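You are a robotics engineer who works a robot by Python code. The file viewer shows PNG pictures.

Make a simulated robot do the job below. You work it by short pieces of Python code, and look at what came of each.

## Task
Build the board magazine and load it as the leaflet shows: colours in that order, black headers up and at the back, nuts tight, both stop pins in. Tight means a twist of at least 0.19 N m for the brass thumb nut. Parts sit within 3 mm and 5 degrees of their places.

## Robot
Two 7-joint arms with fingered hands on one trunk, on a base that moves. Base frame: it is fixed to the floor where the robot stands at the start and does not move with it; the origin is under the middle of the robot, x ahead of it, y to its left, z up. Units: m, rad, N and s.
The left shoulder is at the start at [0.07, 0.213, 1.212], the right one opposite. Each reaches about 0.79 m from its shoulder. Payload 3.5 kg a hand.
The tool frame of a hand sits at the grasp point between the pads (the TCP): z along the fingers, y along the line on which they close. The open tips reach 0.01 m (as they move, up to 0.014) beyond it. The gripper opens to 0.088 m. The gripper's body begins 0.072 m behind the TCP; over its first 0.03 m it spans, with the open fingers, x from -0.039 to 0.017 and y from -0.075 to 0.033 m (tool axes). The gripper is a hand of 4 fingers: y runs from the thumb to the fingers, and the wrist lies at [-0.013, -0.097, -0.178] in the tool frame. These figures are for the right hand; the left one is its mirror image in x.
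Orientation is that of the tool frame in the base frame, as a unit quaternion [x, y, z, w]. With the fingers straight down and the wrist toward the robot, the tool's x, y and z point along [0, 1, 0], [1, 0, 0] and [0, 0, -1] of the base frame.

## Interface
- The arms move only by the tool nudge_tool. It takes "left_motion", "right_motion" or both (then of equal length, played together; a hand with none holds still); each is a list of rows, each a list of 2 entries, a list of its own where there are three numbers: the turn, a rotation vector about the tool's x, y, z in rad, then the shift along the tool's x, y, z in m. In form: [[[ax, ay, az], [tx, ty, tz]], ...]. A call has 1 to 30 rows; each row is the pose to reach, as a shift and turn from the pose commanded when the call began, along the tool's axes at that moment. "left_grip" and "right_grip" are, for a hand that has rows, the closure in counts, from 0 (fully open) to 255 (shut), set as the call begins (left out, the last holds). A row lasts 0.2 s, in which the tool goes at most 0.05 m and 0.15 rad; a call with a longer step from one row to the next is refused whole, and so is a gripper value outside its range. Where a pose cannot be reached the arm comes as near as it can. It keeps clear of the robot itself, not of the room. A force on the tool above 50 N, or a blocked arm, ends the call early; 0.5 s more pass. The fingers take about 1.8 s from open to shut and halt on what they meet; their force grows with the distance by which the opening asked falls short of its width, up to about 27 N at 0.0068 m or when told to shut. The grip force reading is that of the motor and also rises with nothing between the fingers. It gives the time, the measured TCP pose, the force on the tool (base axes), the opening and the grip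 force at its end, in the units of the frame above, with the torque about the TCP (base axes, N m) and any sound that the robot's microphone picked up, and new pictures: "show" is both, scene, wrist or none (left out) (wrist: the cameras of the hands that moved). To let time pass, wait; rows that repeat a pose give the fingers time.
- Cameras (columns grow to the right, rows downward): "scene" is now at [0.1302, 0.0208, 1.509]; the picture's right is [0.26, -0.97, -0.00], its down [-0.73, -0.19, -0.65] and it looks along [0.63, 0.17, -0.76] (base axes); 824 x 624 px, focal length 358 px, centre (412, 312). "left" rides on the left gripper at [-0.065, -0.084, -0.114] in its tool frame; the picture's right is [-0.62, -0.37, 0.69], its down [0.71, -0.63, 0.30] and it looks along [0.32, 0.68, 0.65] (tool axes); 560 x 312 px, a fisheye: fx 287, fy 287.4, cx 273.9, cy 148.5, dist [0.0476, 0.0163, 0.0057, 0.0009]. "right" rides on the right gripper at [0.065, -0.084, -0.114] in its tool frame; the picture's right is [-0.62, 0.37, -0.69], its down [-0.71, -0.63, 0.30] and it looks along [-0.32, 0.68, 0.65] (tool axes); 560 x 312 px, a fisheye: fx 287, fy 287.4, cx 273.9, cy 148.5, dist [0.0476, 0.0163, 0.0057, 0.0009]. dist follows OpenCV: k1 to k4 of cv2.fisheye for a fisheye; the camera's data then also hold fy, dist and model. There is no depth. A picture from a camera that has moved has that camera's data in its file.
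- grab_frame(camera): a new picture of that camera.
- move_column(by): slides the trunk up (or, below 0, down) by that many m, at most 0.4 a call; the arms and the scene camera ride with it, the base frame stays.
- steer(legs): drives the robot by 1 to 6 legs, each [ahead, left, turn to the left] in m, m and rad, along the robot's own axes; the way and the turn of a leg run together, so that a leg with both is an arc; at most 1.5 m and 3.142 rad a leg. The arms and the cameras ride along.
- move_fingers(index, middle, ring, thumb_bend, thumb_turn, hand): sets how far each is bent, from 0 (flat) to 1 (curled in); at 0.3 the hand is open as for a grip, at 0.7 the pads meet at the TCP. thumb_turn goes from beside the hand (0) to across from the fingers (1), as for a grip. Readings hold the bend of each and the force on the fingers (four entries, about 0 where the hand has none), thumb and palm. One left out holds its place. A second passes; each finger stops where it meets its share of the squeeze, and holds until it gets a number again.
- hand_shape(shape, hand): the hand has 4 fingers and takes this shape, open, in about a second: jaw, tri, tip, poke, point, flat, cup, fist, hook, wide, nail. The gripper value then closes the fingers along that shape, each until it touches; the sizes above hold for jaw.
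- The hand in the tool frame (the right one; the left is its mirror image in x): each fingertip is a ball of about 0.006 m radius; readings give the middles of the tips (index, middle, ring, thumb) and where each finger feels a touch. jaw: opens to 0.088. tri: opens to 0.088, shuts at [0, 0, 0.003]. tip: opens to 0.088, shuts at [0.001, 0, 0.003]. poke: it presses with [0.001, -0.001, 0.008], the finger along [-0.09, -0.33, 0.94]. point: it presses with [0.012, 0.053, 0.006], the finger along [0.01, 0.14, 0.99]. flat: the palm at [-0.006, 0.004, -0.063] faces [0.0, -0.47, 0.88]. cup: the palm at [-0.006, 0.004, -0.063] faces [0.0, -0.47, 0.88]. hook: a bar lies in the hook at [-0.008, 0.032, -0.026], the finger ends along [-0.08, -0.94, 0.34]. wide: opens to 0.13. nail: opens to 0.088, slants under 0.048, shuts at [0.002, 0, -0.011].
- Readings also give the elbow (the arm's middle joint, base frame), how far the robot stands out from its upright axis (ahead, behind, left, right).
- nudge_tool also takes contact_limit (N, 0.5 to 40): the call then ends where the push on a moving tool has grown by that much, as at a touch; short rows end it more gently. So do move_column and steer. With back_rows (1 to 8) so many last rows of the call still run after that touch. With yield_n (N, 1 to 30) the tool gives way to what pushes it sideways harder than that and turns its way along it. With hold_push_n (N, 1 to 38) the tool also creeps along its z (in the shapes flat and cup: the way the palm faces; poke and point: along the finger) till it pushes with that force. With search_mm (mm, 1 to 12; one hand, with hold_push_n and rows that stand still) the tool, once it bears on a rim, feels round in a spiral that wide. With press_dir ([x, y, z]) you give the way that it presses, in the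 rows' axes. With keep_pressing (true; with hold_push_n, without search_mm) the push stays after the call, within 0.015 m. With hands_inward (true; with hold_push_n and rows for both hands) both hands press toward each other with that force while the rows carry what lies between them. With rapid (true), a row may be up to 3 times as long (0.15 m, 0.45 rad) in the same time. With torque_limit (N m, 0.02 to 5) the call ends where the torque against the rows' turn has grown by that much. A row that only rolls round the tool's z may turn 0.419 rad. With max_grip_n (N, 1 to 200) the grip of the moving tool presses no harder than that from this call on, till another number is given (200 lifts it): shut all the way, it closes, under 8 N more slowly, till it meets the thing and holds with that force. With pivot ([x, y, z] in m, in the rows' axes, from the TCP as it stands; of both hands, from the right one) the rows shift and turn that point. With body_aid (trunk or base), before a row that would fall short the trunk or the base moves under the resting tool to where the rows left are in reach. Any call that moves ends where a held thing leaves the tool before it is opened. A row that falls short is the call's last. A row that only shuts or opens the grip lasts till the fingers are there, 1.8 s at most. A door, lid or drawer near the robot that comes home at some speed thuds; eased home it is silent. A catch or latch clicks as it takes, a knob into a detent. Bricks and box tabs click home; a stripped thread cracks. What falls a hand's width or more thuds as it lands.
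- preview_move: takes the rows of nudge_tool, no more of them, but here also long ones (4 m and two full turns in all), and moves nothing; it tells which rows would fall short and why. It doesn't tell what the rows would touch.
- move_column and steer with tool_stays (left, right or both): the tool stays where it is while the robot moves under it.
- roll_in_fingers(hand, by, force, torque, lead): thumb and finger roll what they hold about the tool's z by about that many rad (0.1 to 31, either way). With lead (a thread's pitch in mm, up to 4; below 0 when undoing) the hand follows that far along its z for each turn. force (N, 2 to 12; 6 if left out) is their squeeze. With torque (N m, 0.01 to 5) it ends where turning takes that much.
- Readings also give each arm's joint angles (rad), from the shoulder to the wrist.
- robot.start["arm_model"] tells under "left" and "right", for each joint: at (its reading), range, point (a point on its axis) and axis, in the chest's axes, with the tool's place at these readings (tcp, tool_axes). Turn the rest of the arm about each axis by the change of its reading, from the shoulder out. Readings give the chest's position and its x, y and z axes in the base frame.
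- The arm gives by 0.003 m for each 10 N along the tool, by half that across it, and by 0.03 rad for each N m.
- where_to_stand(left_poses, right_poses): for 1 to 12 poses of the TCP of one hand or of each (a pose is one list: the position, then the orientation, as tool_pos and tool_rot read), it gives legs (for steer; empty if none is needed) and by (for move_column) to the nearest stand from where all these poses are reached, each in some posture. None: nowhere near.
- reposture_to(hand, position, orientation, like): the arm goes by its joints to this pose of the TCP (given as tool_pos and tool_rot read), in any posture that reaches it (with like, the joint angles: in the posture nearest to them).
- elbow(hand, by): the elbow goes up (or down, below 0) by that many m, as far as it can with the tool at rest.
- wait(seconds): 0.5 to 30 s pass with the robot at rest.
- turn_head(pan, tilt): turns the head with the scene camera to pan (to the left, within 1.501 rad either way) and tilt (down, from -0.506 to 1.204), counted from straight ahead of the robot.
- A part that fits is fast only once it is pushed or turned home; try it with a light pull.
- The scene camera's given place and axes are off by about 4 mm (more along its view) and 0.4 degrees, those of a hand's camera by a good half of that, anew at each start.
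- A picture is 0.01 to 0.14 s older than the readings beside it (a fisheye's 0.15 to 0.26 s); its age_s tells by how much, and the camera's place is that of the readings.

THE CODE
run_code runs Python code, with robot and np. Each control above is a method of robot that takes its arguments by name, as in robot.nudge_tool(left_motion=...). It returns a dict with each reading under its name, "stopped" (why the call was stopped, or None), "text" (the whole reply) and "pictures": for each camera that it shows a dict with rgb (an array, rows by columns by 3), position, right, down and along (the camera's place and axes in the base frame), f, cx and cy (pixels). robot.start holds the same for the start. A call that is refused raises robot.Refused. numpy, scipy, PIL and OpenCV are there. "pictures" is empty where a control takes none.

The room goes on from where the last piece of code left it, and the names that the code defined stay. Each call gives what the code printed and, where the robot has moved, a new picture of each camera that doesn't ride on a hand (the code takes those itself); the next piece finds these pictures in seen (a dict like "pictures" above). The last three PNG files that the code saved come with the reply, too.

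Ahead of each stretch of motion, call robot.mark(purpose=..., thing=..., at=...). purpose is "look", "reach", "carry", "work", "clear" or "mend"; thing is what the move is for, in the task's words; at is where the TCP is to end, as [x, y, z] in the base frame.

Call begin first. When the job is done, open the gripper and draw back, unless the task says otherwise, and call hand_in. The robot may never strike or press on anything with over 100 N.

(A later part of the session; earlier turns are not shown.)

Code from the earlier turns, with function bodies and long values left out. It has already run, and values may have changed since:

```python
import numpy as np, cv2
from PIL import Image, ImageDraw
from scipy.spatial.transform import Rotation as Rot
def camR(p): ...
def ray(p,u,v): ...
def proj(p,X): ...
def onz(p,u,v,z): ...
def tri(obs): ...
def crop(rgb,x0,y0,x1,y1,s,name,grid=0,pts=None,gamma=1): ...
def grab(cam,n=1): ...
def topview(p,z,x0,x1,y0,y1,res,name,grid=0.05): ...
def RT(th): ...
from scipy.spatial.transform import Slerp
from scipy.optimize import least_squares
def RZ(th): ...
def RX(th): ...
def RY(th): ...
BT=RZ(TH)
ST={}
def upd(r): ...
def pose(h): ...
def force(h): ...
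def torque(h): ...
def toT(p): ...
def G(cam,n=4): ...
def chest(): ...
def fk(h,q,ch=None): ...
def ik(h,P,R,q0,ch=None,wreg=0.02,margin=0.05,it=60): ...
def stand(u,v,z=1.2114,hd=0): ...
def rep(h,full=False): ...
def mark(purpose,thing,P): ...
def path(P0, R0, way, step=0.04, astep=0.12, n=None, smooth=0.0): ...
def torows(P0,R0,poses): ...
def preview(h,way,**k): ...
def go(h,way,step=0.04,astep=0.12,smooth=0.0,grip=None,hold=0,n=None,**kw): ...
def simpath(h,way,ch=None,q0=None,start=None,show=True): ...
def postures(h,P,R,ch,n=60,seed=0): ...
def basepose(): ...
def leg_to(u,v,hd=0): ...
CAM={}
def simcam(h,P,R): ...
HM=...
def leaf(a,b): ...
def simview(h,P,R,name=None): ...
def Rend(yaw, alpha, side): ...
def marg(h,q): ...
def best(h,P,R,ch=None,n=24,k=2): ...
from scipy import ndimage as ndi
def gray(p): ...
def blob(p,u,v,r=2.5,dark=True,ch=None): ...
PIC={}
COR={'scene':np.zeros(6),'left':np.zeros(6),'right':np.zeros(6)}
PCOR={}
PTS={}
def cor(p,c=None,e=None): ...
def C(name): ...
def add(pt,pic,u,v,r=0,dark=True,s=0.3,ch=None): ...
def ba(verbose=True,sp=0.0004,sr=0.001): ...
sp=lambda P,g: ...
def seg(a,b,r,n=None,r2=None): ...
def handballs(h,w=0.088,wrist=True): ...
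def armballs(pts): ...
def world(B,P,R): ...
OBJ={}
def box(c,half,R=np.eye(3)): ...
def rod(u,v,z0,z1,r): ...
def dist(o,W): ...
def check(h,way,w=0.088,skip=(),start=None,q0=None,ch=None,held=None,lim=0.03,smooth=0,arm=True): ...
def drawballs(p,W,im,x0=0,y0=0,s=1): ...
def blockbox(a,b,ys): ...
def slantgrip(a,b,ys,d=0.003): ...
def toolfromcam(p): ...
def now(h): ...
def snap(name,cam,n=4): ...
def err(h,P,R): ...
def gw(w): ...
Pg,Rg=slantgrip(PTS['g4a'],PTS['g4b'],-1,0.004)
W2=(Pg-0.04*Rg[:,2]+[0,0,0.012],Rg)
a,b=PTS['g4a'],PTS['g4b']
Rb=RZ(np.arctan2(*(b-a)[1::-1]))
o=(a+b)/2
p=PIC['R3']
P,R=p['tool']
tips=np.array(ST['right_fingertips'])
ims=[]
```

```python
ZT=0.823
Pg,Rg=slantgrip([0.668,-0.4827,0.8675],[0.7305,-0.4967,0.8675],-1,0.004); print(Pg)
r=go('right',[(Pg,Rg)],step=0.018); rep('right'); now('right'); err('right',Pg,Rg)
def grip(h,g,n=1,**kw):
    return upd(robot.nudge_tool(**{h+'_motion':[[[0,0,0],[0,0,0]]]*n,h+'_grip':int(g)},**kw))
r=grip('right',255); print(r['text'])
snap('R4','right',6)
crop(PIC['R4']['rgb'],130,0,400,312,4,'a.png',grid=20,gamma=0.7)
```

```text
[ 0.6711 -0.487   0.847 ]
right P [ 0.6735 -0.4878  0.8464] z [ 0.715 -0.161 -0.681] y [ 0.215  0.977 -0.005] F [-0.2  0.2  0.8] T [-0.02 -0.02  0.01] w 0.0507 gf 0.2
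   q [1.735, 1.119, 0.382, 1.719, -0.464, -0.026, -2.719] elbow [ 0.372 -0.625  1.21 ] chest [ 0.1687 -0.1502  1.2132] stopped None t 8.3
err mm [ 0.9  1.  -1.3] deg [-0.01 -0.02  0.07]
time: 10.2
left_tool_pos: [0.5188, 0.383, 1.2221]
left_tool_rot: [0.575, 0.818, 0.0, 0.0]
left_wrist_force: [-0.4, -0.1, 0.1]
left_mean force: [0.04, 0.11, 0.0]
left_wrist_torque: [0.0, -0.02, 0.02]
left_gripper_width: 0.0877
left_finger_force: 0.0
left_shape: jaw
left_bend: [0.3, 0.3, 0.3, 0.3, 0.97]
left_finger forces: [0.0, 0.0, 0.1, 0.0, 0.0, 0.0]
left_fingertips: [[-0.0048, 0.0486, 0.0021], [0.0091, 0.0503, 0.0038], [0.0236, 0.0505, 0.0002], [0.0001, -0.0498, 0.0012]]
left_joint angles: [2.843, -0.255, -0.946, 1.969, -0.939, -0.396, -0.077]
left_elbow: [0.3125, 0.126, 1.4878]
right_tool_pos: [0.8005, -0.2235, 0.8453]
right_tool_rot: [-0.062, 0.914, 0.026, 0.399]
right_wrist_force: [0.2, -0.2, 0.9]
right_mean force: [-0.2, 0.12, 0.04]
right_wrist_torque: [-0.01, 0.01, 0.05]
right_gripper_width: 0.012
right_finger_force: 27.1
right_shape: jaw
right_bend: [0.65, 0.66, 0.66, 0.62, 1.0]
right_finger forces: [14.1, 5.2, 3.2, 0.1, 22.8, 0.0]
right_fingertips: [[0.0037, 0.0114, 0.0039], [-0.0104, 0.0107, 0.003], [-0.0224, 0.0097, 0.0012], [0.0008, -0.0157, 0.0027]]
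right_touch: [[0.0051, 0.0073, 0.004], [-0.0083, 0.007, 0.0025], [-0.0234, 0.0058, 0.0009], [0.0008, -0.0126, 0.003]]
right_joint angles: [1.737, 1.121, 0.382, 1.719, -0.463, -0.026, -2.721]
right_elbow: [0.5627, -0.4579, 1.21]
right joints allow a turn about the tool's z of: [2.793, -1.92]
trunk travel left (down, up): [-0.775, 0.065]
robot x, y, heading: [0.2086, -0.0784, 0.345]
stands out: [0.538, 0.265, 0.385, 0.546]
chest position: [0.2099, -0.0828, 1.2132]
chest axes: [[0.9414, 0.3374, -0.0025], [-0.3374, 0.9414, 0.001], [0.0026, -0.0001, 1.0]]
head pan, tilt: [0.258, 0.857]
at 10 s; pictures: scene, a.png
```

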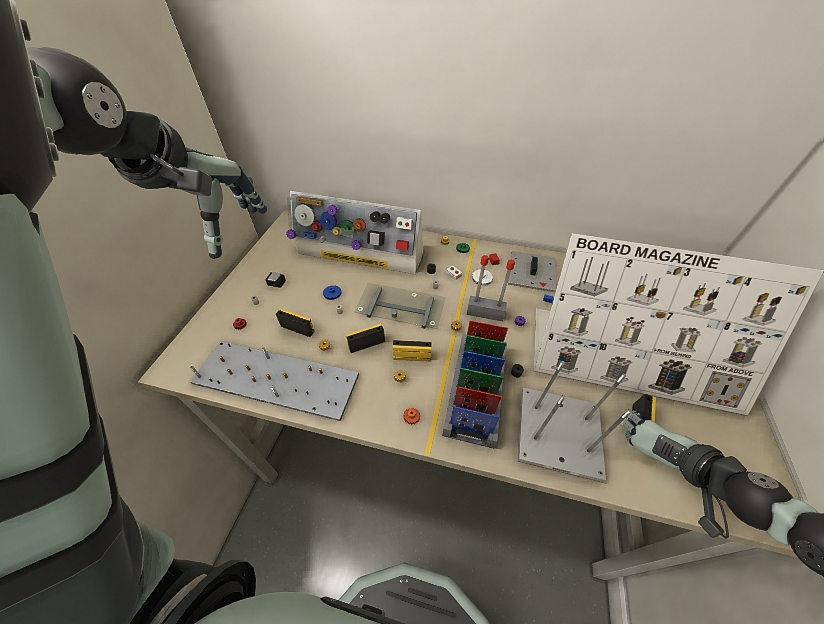

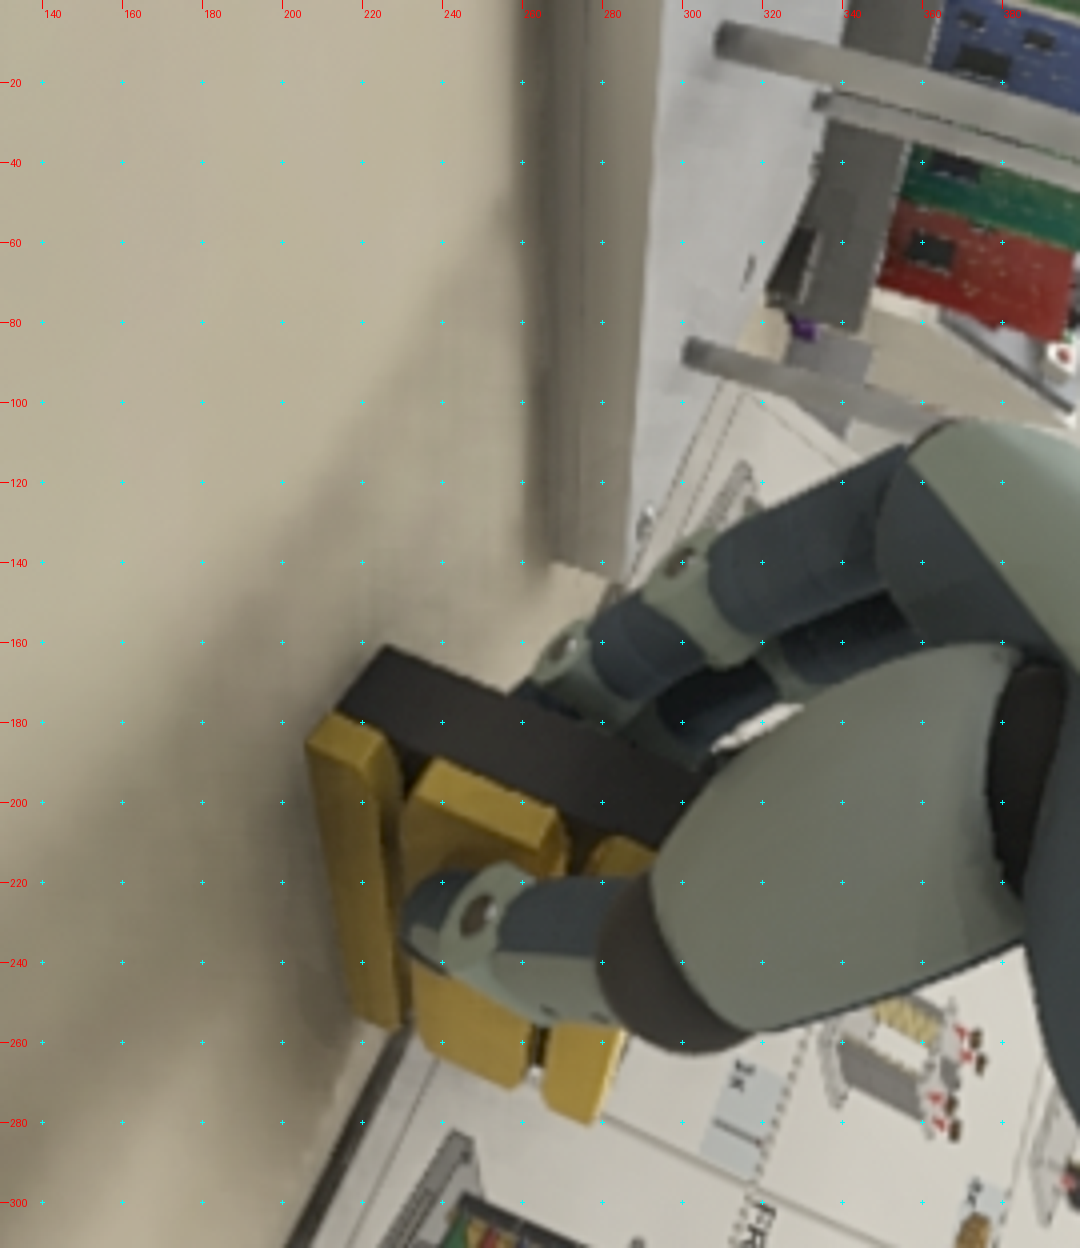

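```python
h5 = r'''
def rayhit(o,X,boxes,eps=0.0004):
    # True where the ray from o to X (n,3) passes through one of the boxes (lo,hi)
    d=X-o; hit=np.zeros(len(X),bool); d=np.where(np.abs(d)<1e-12,1e-12,d)
    for lo,hi in boxes:
        t1=(np.array(lo)+eps-o)/d; t2=(np.array(hi)-eps-o)/d
        tn=np.minimum(t1,t2).max(1); tf=np.maximum(t1,t2).min(1)
        hit|=(tn<tf)&(tn<1)&(tf>0)
    return hit
def sampsegs(segs,ns):
    X=[];T=[]
    for (a,b),n in zip(segs,ns):
        a=np.array(a,float); b=np.array(b,float); t=(np.arange(n)+0.5)/n*0.86+0.07
        X.append(a+np.outer(t,b-a)); T.append(np.tile((b-a)/np.linalg.norm(b-a),(n,1)))
    return np.vstack(X),np.vstack(T)
def edgefind(img,uv,nrm,rng,thr):
    s=np.arange(-rng-1.5,rng+1.51,0.25); tang=np.c_[-nrm[:,1],nrm[:,0]]; prof=0
    for k in(-1,0,1):
        Q=uv[:,None,:]+s[None,:,None]*nrm[:,None,:]+k*0.8*tang[:,None,:]
        prof=prof+np.stack([ndi.map_coordinates(img[...,c],[Q[...,1],Q[...,0]],order=1,mode='nearest') for c in range(3)],-1)/3
    g=np.linalg.norm(ndi.gaussian_filter1d(prof,2.2,axis=1,order=1,mode='nearest'),axis=2)*4
    off=np.zeros(len(uv)); ok=np.zeros(len(uv),bool); mag=np.zeros(len(uv))
    for i in range(len(uv)):
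        gi=g[i]; pk=np.where((gi[1:-1]>gi[:-2])&(gi[1:-1]>=gi[2:])&(np.abs(s[1:-1])<=rng)&(gi[1:-1]>thr))[0]+1
        if len(pk)==0: continue
        j=pk[np.argmax(np.sqrt(gi[pk])*np.exp(-(s[pk]/rng)**2))]
        dd=0.5*(gi[j-1]-gi[j+1])/(gi[j-1]-2*gi[j]+gi[j+1]); off[i]=s[j]+0.25*dd; ok[i]=True; mag[i]=gi[j]
    return off,ok,mag
def efit(views,x0,prior=None,rngs=(4,3,2,1.5,1.2),thr=5,scale=0.001,fs=0.3):
    # views: list of (cam or function x->cam, model(x,cam)->(X,T,vis), mask or None, weight)
    x=np.array(x0,float)
    cam=lambda c,x: c(x) if callable(c) else c
    for rng in rngs:
        A=[]
        for c,m,mask,w in views:
            cc=cam(c,x); X,T,vis=m(x,cc); uv=proj(cc,X); t=proj(cc,X+T*1e-4)-uv; t/=np.linalg.norm(t,axis=1)[:,None]+1e-12; n=np.c_[-t[:,1],t[:,0]]
            H,W=cc['rgb'].shape[:2]; vis=vis&(uv[:,0]>3)&(uv[:,0]<W-4)&(uv[:,1]>3)&(uv[:,1]<H-4)
            if mask is not None: vis&=mask[np.clip(uv[:,1].round().astype(int),0,H-1),np.clip(uv[:,0].round().astype(int),0,W-1)]==0
            i=np.where(vis)[0]; off,ok,mag=edgefind(cc['rgb'].astype(float),uv[i],n[i],rng if cc.get('model') else min(rng,2),thr)
            i=i[ok]; A.append((i,uv[i]+off[ok,None]*n[i],n[i],np.clip(mag[ok]/20,0.3,1)))
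        def f(x):
            r=[]
            for (c,m,mask,w),(i,tg,n,ww) in zip(views,A):
                cc=cam(c,x); r.append(w*ww*((proj(cc,m(x,cc)[0][i])-tg)*n).sum(1))
            if prior is not None: r.append(0.3*np.atleast_1d(prior(x)))
            return np.concatenate(r)
        s=least_squares(f,x,loss='soft_l1' if rng>2 else 'cauchy',f_scale=fs,x_scale=scale,max_nfev=15); x=s.x
    cov=np.linalg.pinv(s.jac.T@s.jac)*0.3**2
    info=dict(A=A,sd=np.sqrt(np.abs(np.diag(cov))),med=np.median(np.abs(s.fun)),n=[len(a[0]) for a in A],cov=cov)
    return x,info
def drawfit(c,m,x,box,s,name=None,A=None,gamma=0.65):
    x0,y0,x1,y1=box; im=crop(c['rgb'],x0,y0,x1,y1,s,None,gamma=gamma); d=ImageDraw.Draw(im)
    X,T,vis=m(x,c); uv=(proj(c,X)-[x0-.5,y0-.5])*s; used=np.zeros(len(X),bool)
    if A is not None: used[A[0]]=True
    for (u,v),a,b in zip(uv,vis,used):
        if a: d.ellipse([u-1,v-1,u+1,v+1],fill=(255,0,0) if b else (0,200,255))
    if name: im.save(name)
    return im
def polymask(polys,shape=(312,560)):
    m=np.zeros(shape,np.uint8)
    for p in polys: cv2.fillPoly(m,[np.array(p,np.int32)],1)
    return m
BD=dict(L=0.042,y0=-0.0065,y1=0.0065,y2=0.013,H=0.047,g=0.0013,f=0.0035,fl=0.008)
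def blockgeo(b,ys):
    L,y0,y1,y2,H,g,f,fl=[b[k] for k in('L','y0','y1','y2','H','g','f','fl')]; S=[]; N=[]
    def e(a,c,n): S.append(((a[0],ys*a[1],a[2]),(c[0],ys*c[1],c[2]))); N.append(n)
    for z in(0,H):
        for y in(y0,y1,y2): e((-L,y,z),(L,y,z),24)
        for x in(-L,L): e((x,y0,z),(x,y1,z),7); e((x,y1,z),(x,y2,z),3)
    for x in(-L,L):
        e((x,y0,0),(x,y0,H),22)
        for za,zb,n in((0,H/4-f,4),(H/4+f,3*H/4-f,8),(3*H/4+f,H,4)):
            e((x,y1,za),(x,y1,zb),n); e((x,y2,za),(x,y2,zb),n)
    for zc in(H/4,3*H/4):
        for sg in(-1,1): e((-L+fl,y2,zc+sg*g),(L-fl,y2,zc+sg*g),10)
    X,T=sampsegs(S,N)
    th=np.linspace(0,2*np.pi,12,endpoint=False)
    for x in(-0.032,0.032):
        for z in(0,H):
            X=np.vstack([X,np.c_[x+0.0035*np.cos(th),0.0035*np.sin(th),np.full(12,z)]]); T=np.vstack([T,np.c_[-np.sin(th),np.cos(th),0*th]])
    ya,yb=sorted((ys*y0,ys*y2))
    return X,T,[((-L,ya,0),(L,yb,H))]
def posed(geo,P,R,c):
    X,T,boxes=geo; vis=~rayhit(R.T@(c['position']-P),X,boxes,0.00015)
    return X@R.T+P,T@R.T,vis
def dpose(P,R,x): return P+x[:3],Rot.from_rotvec(x[3:6]).as_matrix()@R
'''
open('h5.py','w').write(h5); exec(h5)
a,b=PTS['g4a'],PTS['g4b']; Rb0=RZ(np.arctan2(*(b-a)[1::-1])); Pb0=(a+b)/2-[0,0,0.047]
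keys=['L','y0','y1','y2','H','g']
def mk(k):
    def m(x,c):
        bd=dict(BD); bd.update({kk:BD[kk]+x[12+i] for i,kk in enumerate(keys)})
        return posed(blockgeo(bd,-1),*dpose(Pb0,Rb0,x[6*k:6*k+6]),c)
    return m
mR3=polymask([[(216,236),(245,234),(300,230),(300,280),(230,266),(216,260)]])
x,info=efit([(C('R2'),mk(0),None,1),(C('R3'),mk(1),mR3,1)],np.zeros(18),prior=lambda x:np.r_[(x[:3]-x[6:9])/0.001,(x[3:6]-x[9:12])/0.002,x[12:]/0.002])
print(x[:12],info['med'],info['n']); print({k:round((BD[k]+x[12+i])*1000,2) for i,k in enumerate(keys)},info['sd'][12:]*1000)
drawfit(C('R2'),mk(0),x,(20,140,150,210),9,'a.png',info['A'][0]); drawfit(C('R3'),mk(1),x,(150,155,250,275),9,'b.png',info['A'][1])
```

```text
[ 0.0018  0.0002 -0.0038  0.0061 -0.0097  0.0005  0.0053  0.0015 -0.0026  0.0002 -0.0091 -0.0001] 0.12740451444395412 [250, 193]
{'L': np.float64(42.16), 'y0': np.float64(-6.64), 'y1': np.float64(7.1), 'y2': np.float64(13.18), 'H': np.float64(48.98), 'g': np.float64(1.57)} [0.1623 0.1169 0.1186 0.1327 0.3716 0.0649]
at 10 s; pictures: a.png, b.png
```

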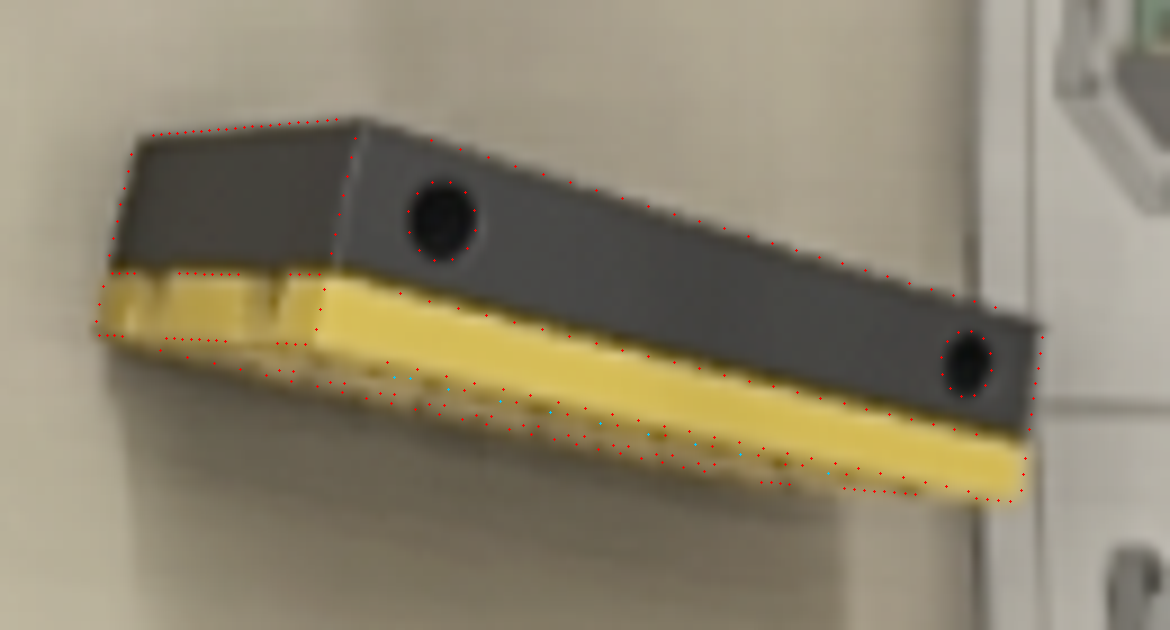

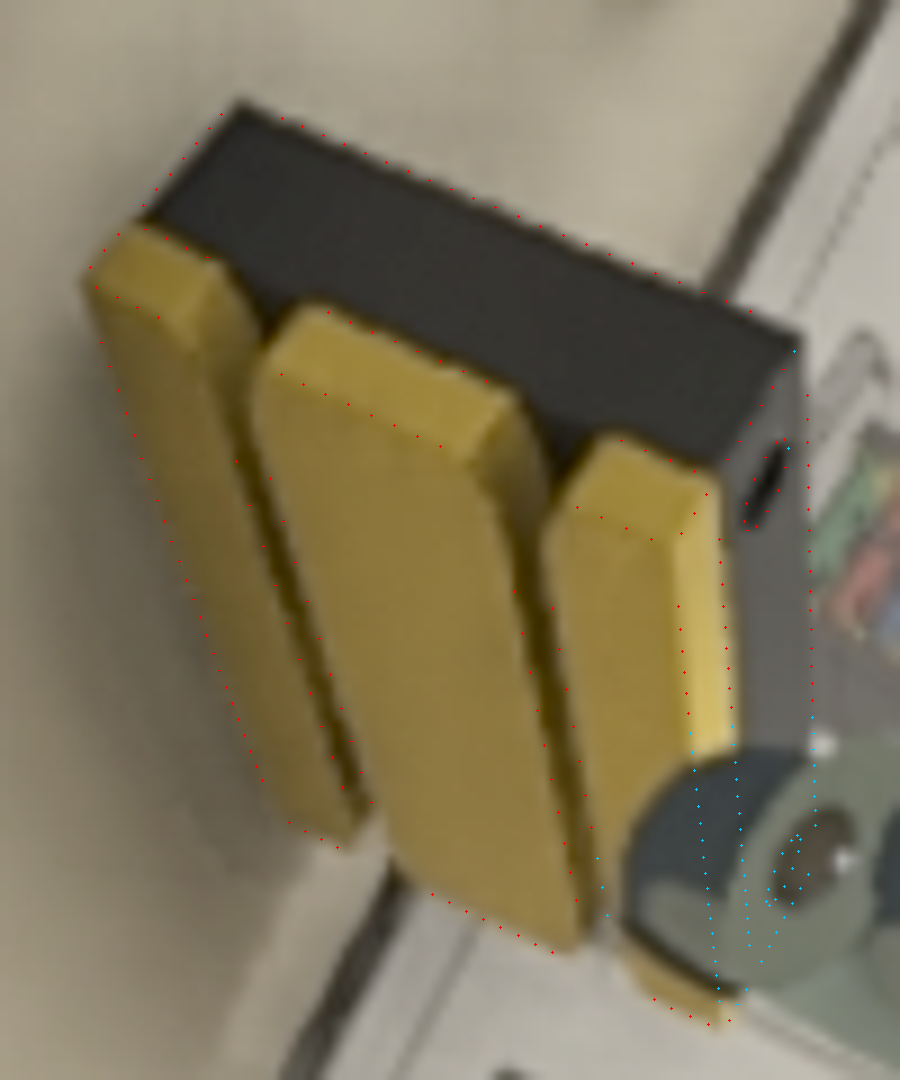

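```python
import matplotlib
```

```text
Traceback (most recent call last):
  File "code28", line 2, in <module>
    import matplotlib
ModuleNotFoundError: No module named 'matplotlib'
at 10 s; pictures: none, as the robot has not moved
```

```python
def profile(p,a,b,rng=4):
    a=np.array(a,float); b=np.array(b,float); t=(b-a)/np.linalg.norm(b-a); n=np.array([-t[1],t[0]])
    H,W=p['rgb'].shape[:2]; yy,xx=np.mgrid[0:H,0:W]; d=np.stack([xx-a[0],yy-a[1]],-1); s=d@n; l=d@t
    m=(l>0)&(l<np.linalg.norm(b-a))&(np.abs(s)<rng); g=gray(p)
    bins=np.arange(-rng,rng,0.5); return [(float(x+0.25),int(g[m&(s>=x)&(s<x+0.5)].mean())) for x in bins]
print(profile(PIC['R3'],(182,168.2),(205,177.7)))
print(profile(PIC['R2'],(70,156),(110,168)))
print(profile(PIC['R2'],(70,173.3),(110,182.5)))
print(profile(PIC['S1'],(705,485),(745,501.5)))
```

```text
[(-3.75, 114), (-3.25, 115), (-2.75, 115), (-2.25, 116), (-1.75, 117), (-1.25, 113), (-0.75, 99), (-0.25, 76), (0.25, 50), (0.75, 28), (1.25, 18), (1.75, 16), (2.25, 18), (2.75, 19), (3.25, 20), (3.75, 20)]
[(-3.75, 113), (-3.25, 111), (-2.75, 113), (-2.25, 113), (-1.75, 115), (-1.25, 112), (-0.75, 101), (-0.25, 79), (0.25, 53), (0.75, 38), (1.25, 32), (1.75, 32), (2.25, 34), (2.75, 35), (3.25, 35), (3.75, 34)]
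[(-3.75, 35), (-3.25, 35), (-2.75, 34), (-2.25, 34), (-1.75, 33), (-1.25, 30), (-0.75, 29), (-0.25, 33), (0.25, 55), (0.75, 89), (1.25, 118), (1.75, 136), (2.25, 138), (2.75, 136), (3.25, 134), (3.75, 133)]
[(-3.75, 24), (-3.25, 23), (-2.75, 23), (-2.25, 20), (-1.75, 15), (-1.25, 12), (-0.75, 20), (-0.25, 67), (0.25, 92), (0.75, 87), (1.25, 89), (1.75, 89), (2.25, 92), (2.75, 94), (3.25, 94), (3.75, 94)]
at 10 s; pictures: none, as the robot has not moved
```

```python
BD.update(L=0.0421,y0=-0.0066,y1=0.007,y2=0.0131,H=0.0485,g=0.0015)
GEO={1:blockgeo(BD,1),-1:blockgeo(BD,-1)}
def blockmodel(P0,R0,ys,o=0): return lambda x,c: posed(GEO[ys],*dpose(P0,R0,x[o:o+6]),c)
mHold=polymask([[(256,174),(262,160),(360,100),(560,100),(560,312),(300,268),(280,258),(262,257),(240,244),(227,236),(230,220),(242,214),(262,213),(266,217),(290,216),(296,200),(306,190),(290,184)]])
Pb=Pb0+[0.001,-0.001,-0.002]
x,info=efit([(C('R4'),blockmodel(Pb,Rb0,-1),mHold,1)],np.zeros(6),rngs=(8,6,4,3,2,1.5,1.2))
print(x,info['sd'],info['med'],info['n']); drawfit(C('R4'),blockmodel(Pb,Rb0,-1),x,(195,150,320,290),8,'a.png',info['A'][0])
Pb1,Rb1=dpose(Pb,Rb0,x); P,R=PIC['R4']['tool']; INH=(R.T@(Pb1-P),R.T@Rb1); print(Pb1,np.degrees(Rot.from_matrix(Rb1).as_euler('xyz')))
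h6=r'''
MD=dict(a=0.032,b=0.048,r=0.003,h=0.167,u0=-0.075,u1=0.075,w=0.075,t=0.012)
def magsamples(P,R,c,md=MD,zmin=None,plate=True):
    # magazine frame: origin on the base plate's top, in the middle of the four rods
    o=R.T@(c['position']-P); X=[];T=[];V=[]; zmin=zmin or {}
    boxes=[((md['u0'],-md['w'],-md['t']),(md['u1'],md['w'],0))]
    rods=[(su*md['a'],sv*md['b']) for su in(-1,1) for sv in(1,-1)]
    for k,(u,v) in enumerate(rods):
        d=np.array([u,v])-o[:2]; L=np.linalg.norm(d); d/=L; n=np.array([-d[1],d[0]]); r=md['r']
        zs=np.r_[np.linspace(0.004,md['h']-0.05,24),np.linspace(md['h']-0.047,md['h']-0.002,18)]
        for sg in(-1,1):
            q=np.array([u,v])+sg*n*r*np.sqrt(1-(r/L)**2)-d*r*r/L
            X.append(np.c_[np.tile(q,(len(zs),1)),zs]); T.append(np.tile([0,0,1.],(len(zs),1))); V.append(zs>zmin.get(np.sign(v),0))
        th=np.arctan2(d[1],d[0])+(0 if o[2]>md['h'] else np.pi)+np.linspace(-0.7,0.7,5)
        X.append(np.c_[u+r*np.cos(th),v+r*np.sin(th),np.full(5,md['h'])]); T.append(np.c_[-np.sin(th),np.cos(th),0*th]); V.append(np.ones(5,bool))
    cs=[(md['u0'],-md['w']),(md['u1'],-md['w']),(md['u1'],md['w']),(md['u0'],md['w'])]
    a,b=sampsegs([((*cs[i],0),(*cs[(i+1)%4],0)) for i in range(4)],[24]*4); X.append(a); T.append(b); V.append(np.full(len(a),plate))
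    X=np.vstack(X);T=np.vstack(T);V=np.concatenate(V)
    for (u,v) in rods: boxes.append(((u-0.0021,v-0.0021,0),(u+0.0021,v+0.0021,md['h'])))
    for s,z in zmin.items():
        if z>0: boxes.append(((-0.042,min(s*0.035,s*0.0545),0),(0.042,max(s*0.035,s*0.0545),z)))
    V&=~rayhit(o,X,boxes,0.0001)
    return X@R.T+P,T@R.T,V
'''
open('h6.py','w').write(h6); exec(h6)
PM0=np.array([0.643,-0.345,0.8345]); names=['S0','S1','S2','R0','R1','R2','R3','R4']
mk2=['a','b','r','h','u0','u1','w']
def mm(x,c):
    md=dict(MD); md.update({k:MD[k]+x[4+i] for i,k in enumerate(mk2)}); return magsamples(PM0+x[:3],RZ(x[3]),c,md)
mOpen=polymask([HM]); mOpen=cv2.dilate(mOpen,np.ones((9,9),np.uint8))
mHalf=polymask([[(262,160),(275,130),(360,100),(560,100),(560,312),(216,270),(216,236),(300,200)]])
mS0=polymask([[(512,255),(545,240),(560,240),(560,262),(534,270),(527,312),(514,312)]],(624,824))
masks=dict(S0=mS0,R0=mOpen,R1=mOpen,R2=mOpen,R3=mHalf,R4=mHold)
def camf(n,j): return lambda x: cor(PIC[n],COR[PIC[n]['cam']],x[11+6*j:17+6*j])
x0=np.r_[np.zeros(11),np.concatenate([PCOR.get(n,np.zeros(6)) for n in names])]
x,info=efit([(camf(n,j),mm,masks.get(n),1) for j,n in enumerate(names)],x0,prior=lambda x:(x[11:].reshape(-1,6)/[.001,.001,.001,.002,.002,.002]).ravel(),rngs=(5,3,2,1.5))
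print(PM0+x[:3],np.degrees(x[3]),{k:round((MD[k]+x[4+i])*1000,2) for i,k in enumerate(mk2)},info['sd'][:11]*1000,info['med'],info['n']); print(x[11:].reshape(-1,6)*1000)
drawfit(camf('R3',6)(x),mm,x,(200,0,480,170),5,'b.png',info['A'][6]); drawfit(camf('S1',1)(x),mm,x,(510,350,650,490),8,'c.png',info['A'][1])
```

```text
[ 0.0017 -0.0014  0.0025  0.0401 -0.0011  0.0199] [0.0004 0.0001 0.0001 0.0028 0.0032 0.0015] 0.13041375088869003 [135]
[ 0.702  -0.4928  0.8209] [  2.2572   0.4193 -11.5156]
[ 0.6436 -0.3458  0.8346] 0.08577939291537154 {'a': np.float64(32.15), 'b': np.float64(48.28), 'r': np.float64(2.86), 'h': np.float64(166.0), 'u0': np.float64(-78.32), 'u1': np.float64(72.49), 'w': np.float64(75.34)} [0.9363 0.5932 1.033  1.1875 0.0692 0.0811 0.0122 0.3379 0.169  0.1829 0.1336] 0.10860165389094983 [366, 449, 443, 404, 77, 152, 275, 262]
[[  0.0277   0.1497  -0.1316  -1.847    0.309    0.5741]
 [  1.7355   1.7311  -0.0324  -3.0007   1.0055   0.4523]
 [  0.3097   1.6725  -0.0341  -3.1451  -0.2158   0.1172]
 [  3.5289  -0.4261   6.5564   1.095    9.5199  -0.3174]
 [  2.7776  -0.1172   0.049   -1.4028   1.2179   1.0299]
 [ -1.0036  -0.349   -0.1052  -4.5428   0.3249   3.5925]
 [ -0.4011   0.1894   0.6176   1.9101   5.2482 -10.6983]
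 [ -0.7421  -0.5346  -2.4966  -0.6222  -2.2501   2.3959]]
at 10 s; pictures: a.png, b.png, c.png
```

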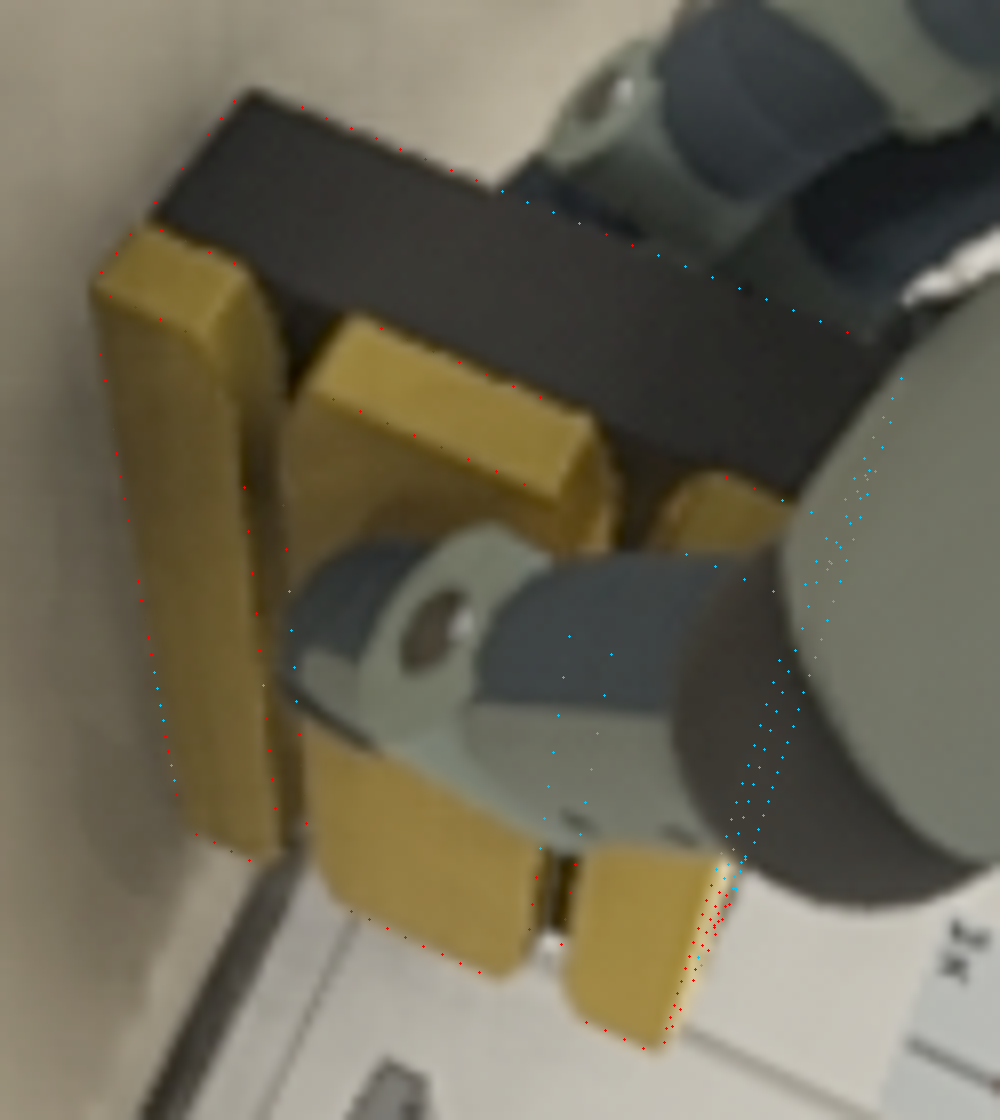

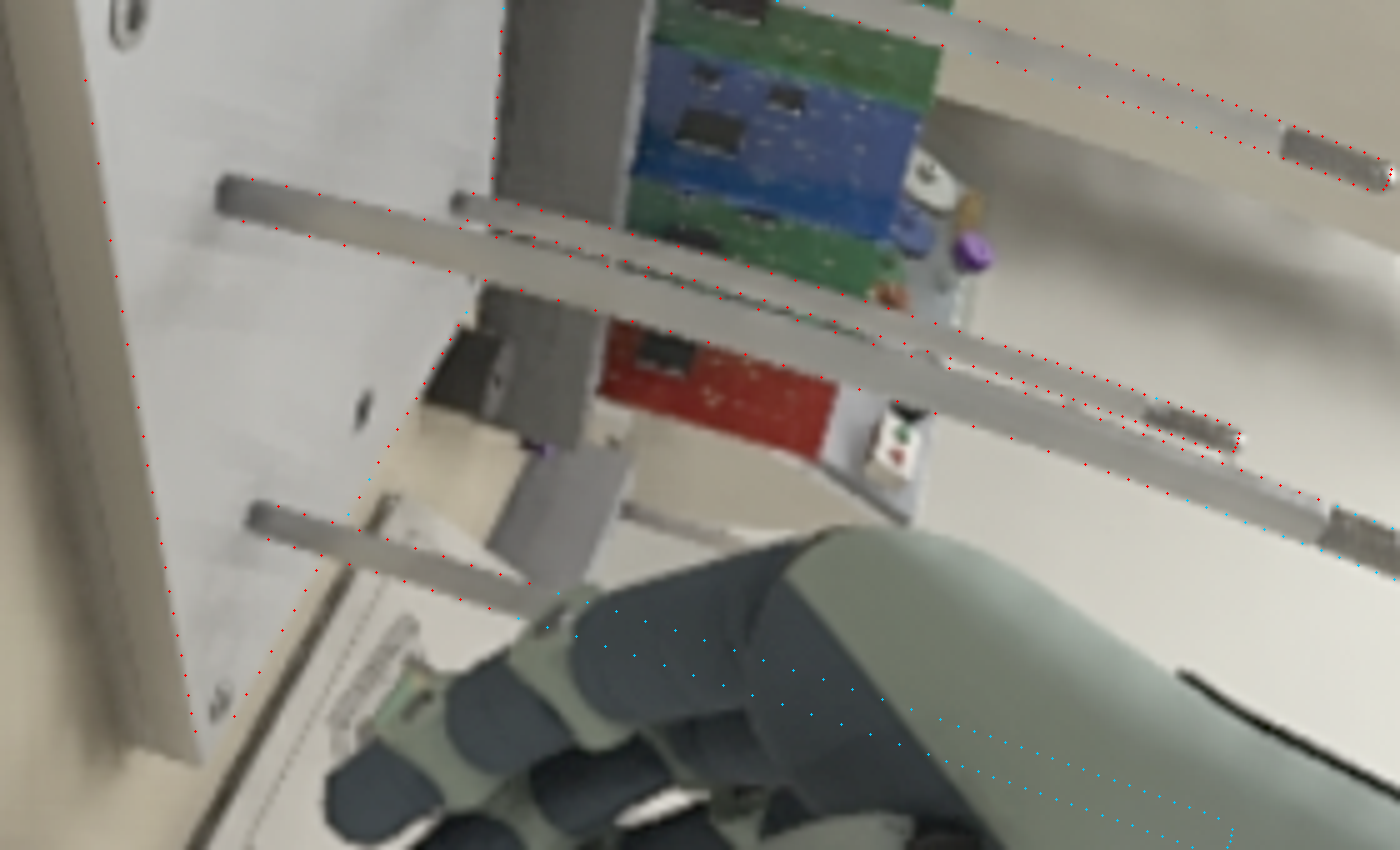

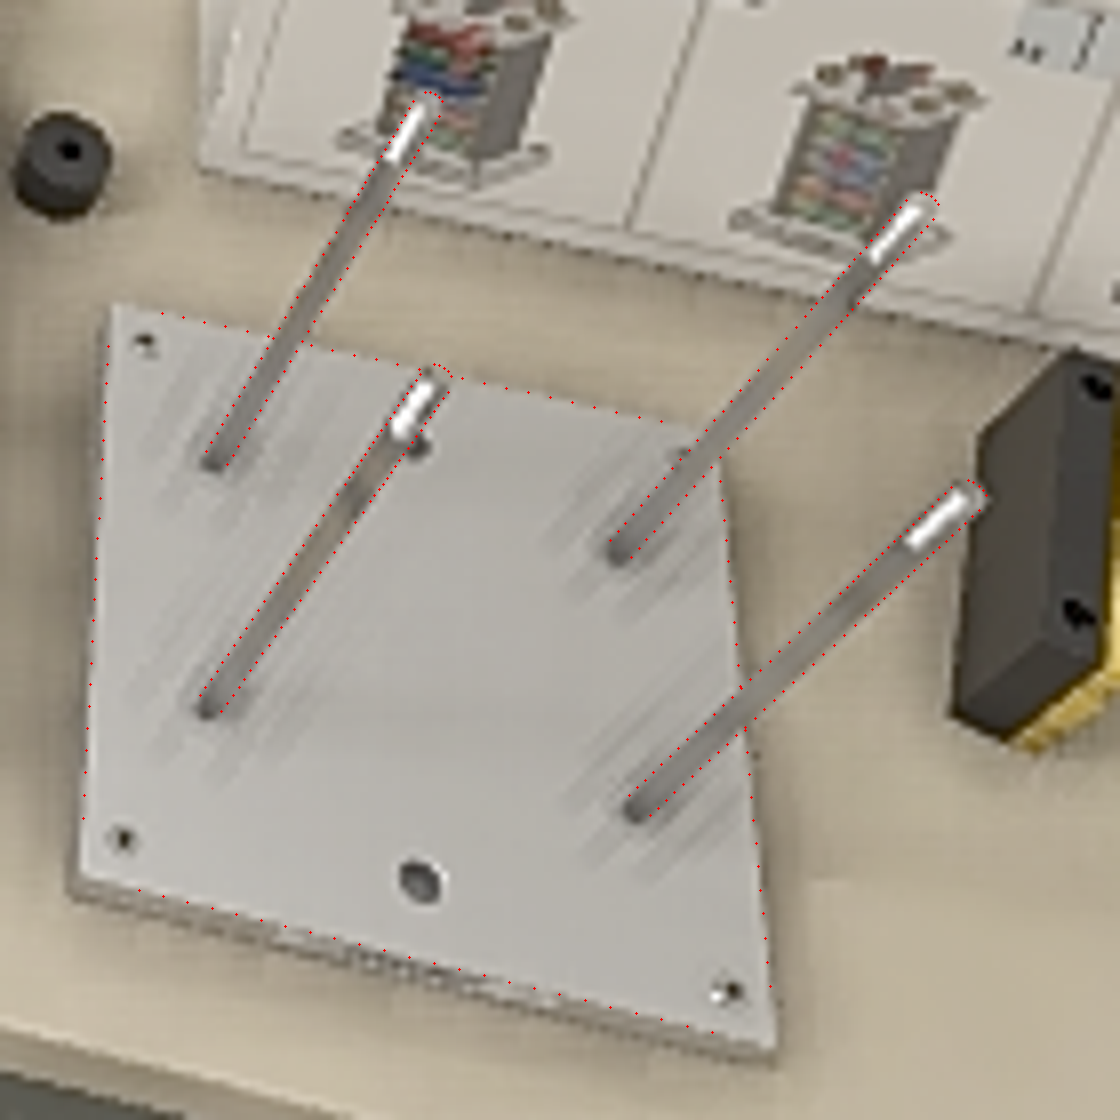

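```python
MD.update(a=0.032,b=0.048,r=0.0029,h=0.1652,u0=-0.078,u1=0.072,w=0.075)
PM=np.array([0.643,-0.345,0.8352]); RM=np.eye(3); ZB=PM[2]; ZT=0.822
OBJ['table']=box([0.865,-0.1,ZT-0.015],[0.335,0.65,0.015]); OBJ['base']=box([PM[0]-0.003,PM[1],ZB-0.006],[0.075,0.075,0.006])
for n,su,sv in(('FL',-1,1),('FR',-1,-1),('BL',1,1),('BR',1,-1)): OBJ['rod'+n]=rod(PM[0]+su*0.032,PM[1]+sv*0.048,ZB,1.001,0.003)
def toolfor(Pb,Rb,inh): R=Rb@inh[1].T; return Pb-R@inh[0],R
def heldblock(inh,ys):
    B=[(x,ys*0.003,z,0.0105) for x in np.linspace(-0.034,0.034,6) for z in(0.009,0.024,0.039)]; B=np.array(B)
    return np.c_[B[:,:3]@inh[1].T+inh[0],B[:,3]]
del OBJ['g4']
Ph,Rh=toolfor(PM+[0,0.048,0.1652+0.008],RM,INH); print(Ph)
P,R=now('right')
way=[(P+[-0.003,0,0.05],R),(np.array([0.635,-0.46,1.06]),Slerp([0,1],Rot.from_matrix([R,Rh]))(0.6).as_matrix()),(Ph+[0,-0.02,0.02],Rh),(Ph,Rh)]
check('right',way,w=0.019,held=heldblock(INH,-1),smooth=0.8,skip=['table'])
print(preview('right',way))
```

```text
[ 0.6121 -0.2957  1.0336]
ik err 0.0002 q [ 2.39  1.    0.5   2.43  0.13  0.35 -2.39]
    rodFL (0.0059, 1.0, [0.014, -0.004, 0.009])
    rodBL (0.0059, 1.0, [-0.032, -0.002, 0.059])
    leaflet (0.0271, 0.03, [-0.032, -0.002, 0.059])
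    rodFR (0.0286, 0.38, [0.007, 0.037, -0.033])
    rodBR (0.0289, 0.75, [-0.023, -0.003, 0.049])
every row is in reach
right fingertips at the last pose, as now bent (base frame): [[0.675, -0.056, 1.029], [0.683, -0.053, 1.04], [0.69, -0.051, 1.051], [0.685, -0.081, 1.033]]
at 10 s; pictures: scene
```

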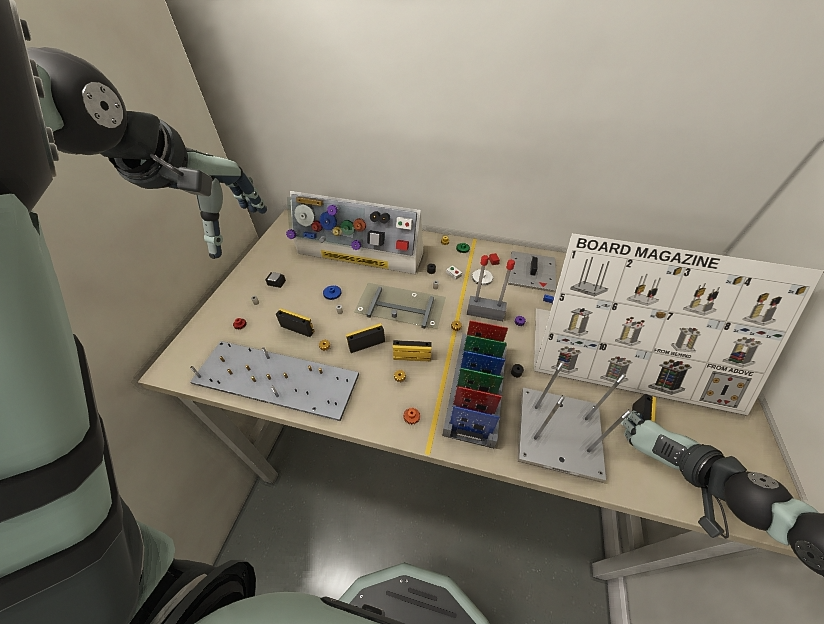

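```python
Ph,Rh=toolfor(PM+[0,0.048,0.1652+0.012],RM,INH)
way[-2:]=[(Ph+[0,-0.02,0.018],Rh),(Ph,Rh)]
mark('carry','guide block',Ph-[0,0,0.177])
r=go('right',way,step=0.03,smooth=0.8,hold=2); rep('right'); print(r['right_mean force'],r['right_finger forces'],r['right_fingertips'])
snap('R5','right',6); snap('S5','scene',6); err('right',Ph,Rh)
crop(PIC['R5']['rgb'],0,0,400,312,4,'a.png',grid=20,gamma=0.7)
```

```text
right P [ 0.6116 -0.2965  1.0361] z [ 0.732 -0.038 -0.68 ] y [ 0.021  0.999 -0.033] F [-0.3  0.3 -1.6] T [-0.04  0.05  0.02] w 0.0089 gf 27.0
   q [2.337, 1.077, 0.616, 2.443, 0.239, 0.339, -2.381] elbow [ 0.36  -0.618  1.302] chest [ 0.1693 -0.1498  1.2128] stopped None t 13.9
[-0.2, 0.29, -0.77] [16.3, 8.6, 4.1, 0.1, 29.0, 0.0] [[0.0049, 0.0114, 0.0039], [-0.009, 0.0104, 0.0031], [-0.0234, 0.0096, 0.0001], [0.0005, -0.0146, 0.0019]]
err mm [-1.1 -0.9 -1.6] deg [ 0.41  0.52 -0.3 ]
at 14 s; pictures: scene, a.png
```

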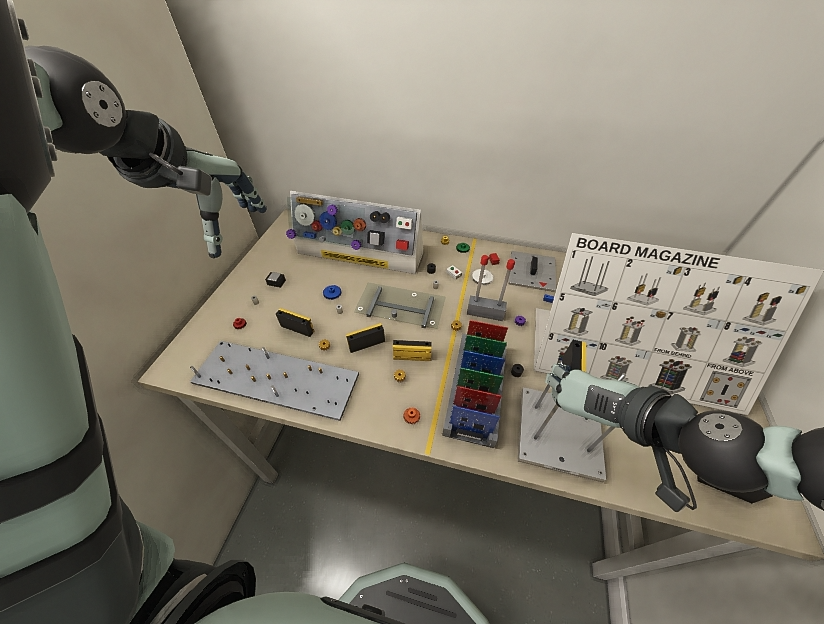

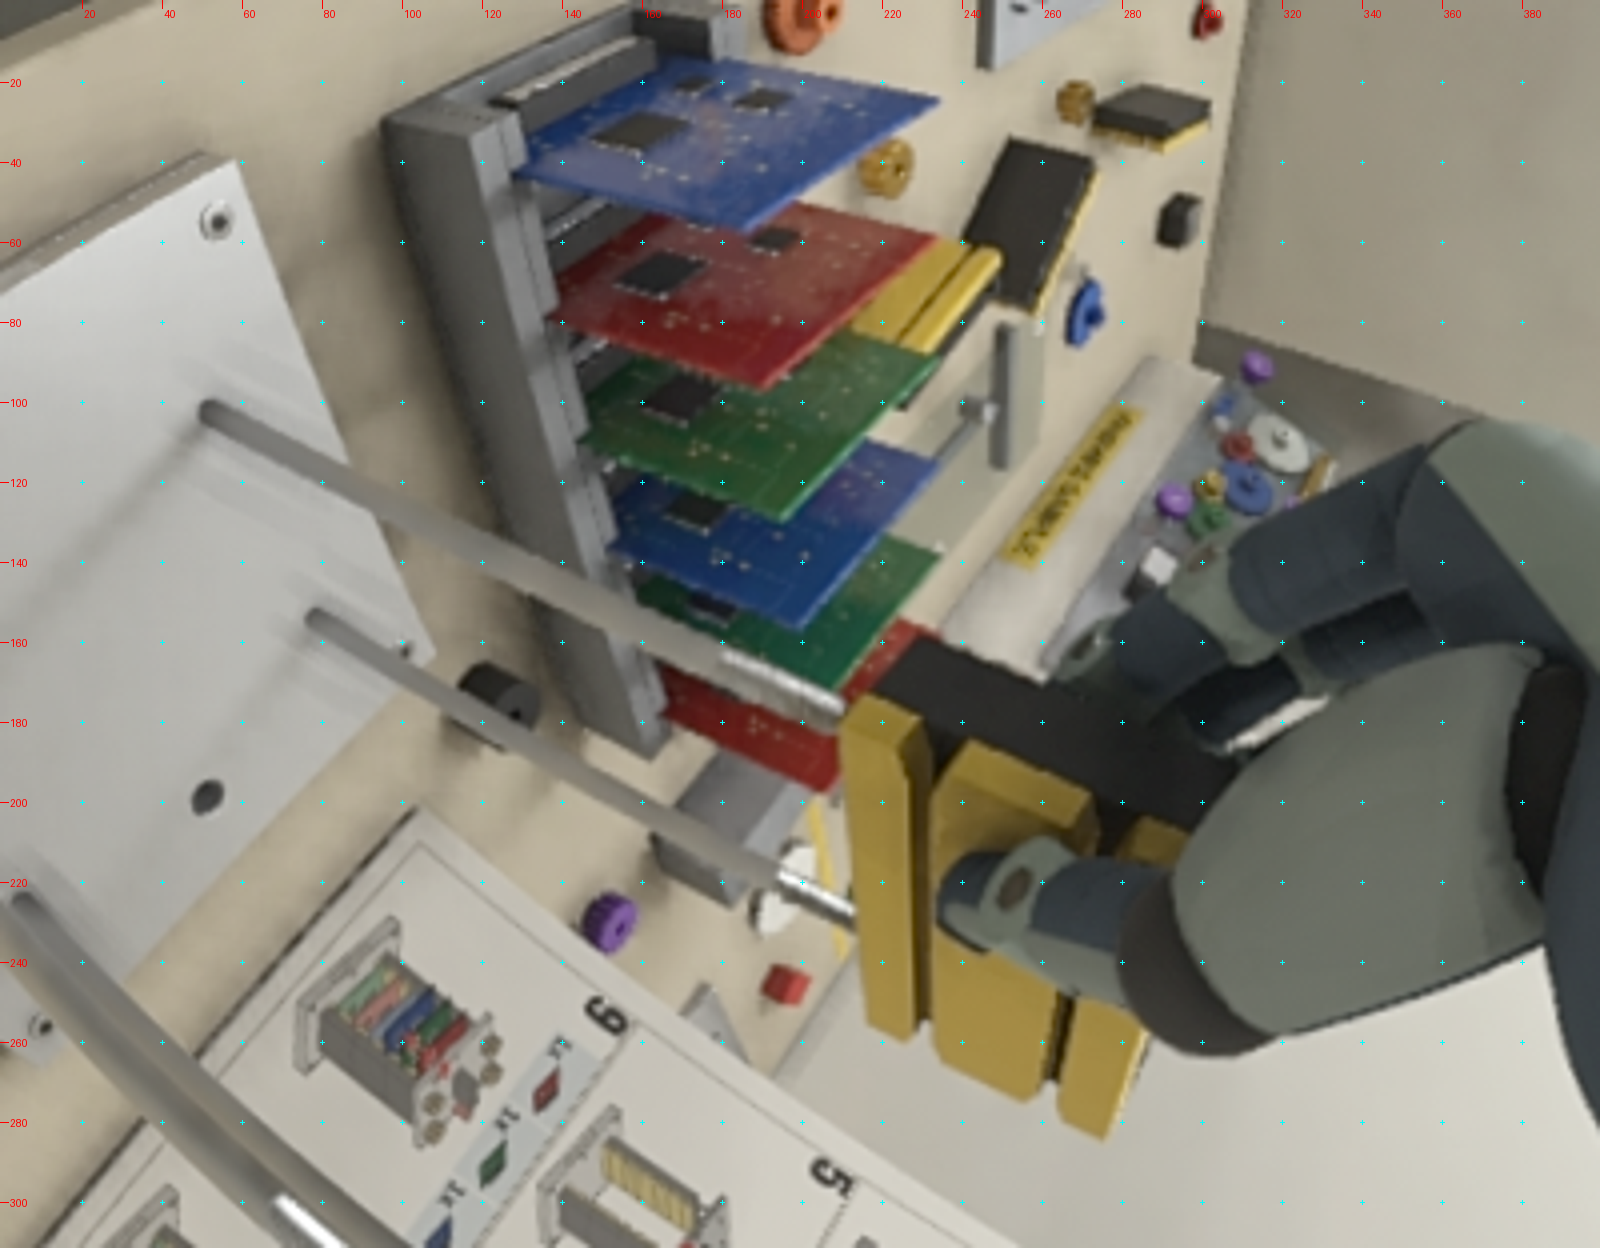

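```python
def relfit(names,masks,Pb,Rb,ys,zmin=None,rngs=(6,4,3,2,1.5,1.2),bmasks=None,show=None):
    n=len(names)
    cams=[(lambda x,j=j,q=q: cor(PIC[q],COR[PIC[q]['cam']],x[6+6*j:12+6*j])) for j,q in enumerate(names)]
    def mag(x,c):
        X,T,V=magsamples(PM,RM,c,zmin=zmin); P,R=dpose(Pb,Rb,x)
        return X,T,V&~rayhit(R.T@(c['position']-P),(X-P)@R,GEO[ys][2],-0.001)
    bm=blockmodel(Pb,Rb,ys)
    views=[]
    for j,q in enumerate(names): views+=[(cams[j],mag,masks.get(q),1),(cams[j],bm,masks.get(q),1)]
    pr=lambda x:np.r_[x[:6]/[.005,.005,.005,.05,.05,.05],(x[6:].reshape(-1,6)/[.002,.002,.002,.005,.005,.005]).ravel()]
    x,info=efit(views,np.zeros(6+6*n),prior=pr,rngs=rngs)
    P,R=dpose(Pb,Rb,x)
    print('med',round(info['med'],3),'n',info['n'],'cam err',(x[6:]*1000).round(1),'sd',(info['sd'][:6]*1000).round(2))
    if show:
        for j,(q,(bx,s)) in enumerate(zip(names,show)):
            c=cams[j](x); both=lambda x,c:tuple(np.concatenate([a,b]) for a,b in zip(mag(x,c),bm(x,c)))
            k=len(mag(x,c)[0]); drawfit(c,both,x,bx,s,'abc'[j]+'.png',(np.r_[info['A'][2*j][0],k+info['A'][2*j+1][0]],))
    return P,R,x,[c(x) for c in cams]
def holeerr(P,R,sv):
    for su in(-1,1):
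        print('  hole',su,((P+R@[su*0.032,0,0]-(PM+RM@[su*0.032,sv*0.048,MD['h']]))*1000).round(2),end='')
    print('  euler',np.degrees(Rot.from_matrix(RM.T@R).as_euler('xyz')).round(2))
P,R=PIC['R5']['tool']; Pb,Rb=P+R@INH[0],R@INH[1]
mHold=polymask([[(258,172),(262,158),(360,100),(560,100),(560,312),(300,268),(280,256),(262,251),(243,241),(231,232),(232,216),(244,209),(262,206),(268,211),(290,211),(296,200),(306,190),(290,184)]])
mS5=polymask([[(546,366),(560,360),(575,371),(600,377),(660,385),(824,420),(824,520),(680,520),(650,450),(600,428),(560,412),(548,390)]],(624,824))
for nm in(['R5'],['R5','S5']):
    Pq,Rq,x,cs=relfit(nm,dict(R5=mHold,S5=mS5),Pb,Rb,-1,show=[((0,20,320,312),5),((515,330,620,490),8)]); holeerr(Pq,Rq,1)
```

```text
med 0.134 n [290, 146] cam err [-2.2  1.3 -2.4 -1.6 -3.5 -0.4] sd [0.38 0.18 0.28 2.99 3.07 1.87]
  hole -1 [-3.81  2.69  8.91]  hole 1 [-3.99 -2.02  8.54]  euler [ 0.96  0.33 -4.22]
med 0.127 n [291, 148, 204, 89] cam err [ -1.7   1.3  -1.3  -3.3  -0.2   1.   -4.9   3.5  -9.   -7.1 -10.8   0.6] sd [0.24 0.12 0.27 2.92 2.75 1.62]
  hole -1 [-2.7   3.2   9.15]  hole 1 [-2.88 -1.6   8.63]  euler [ 0.66  0.47 -4.3 ]
at 14 s; pictures: a.png, b.png
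```

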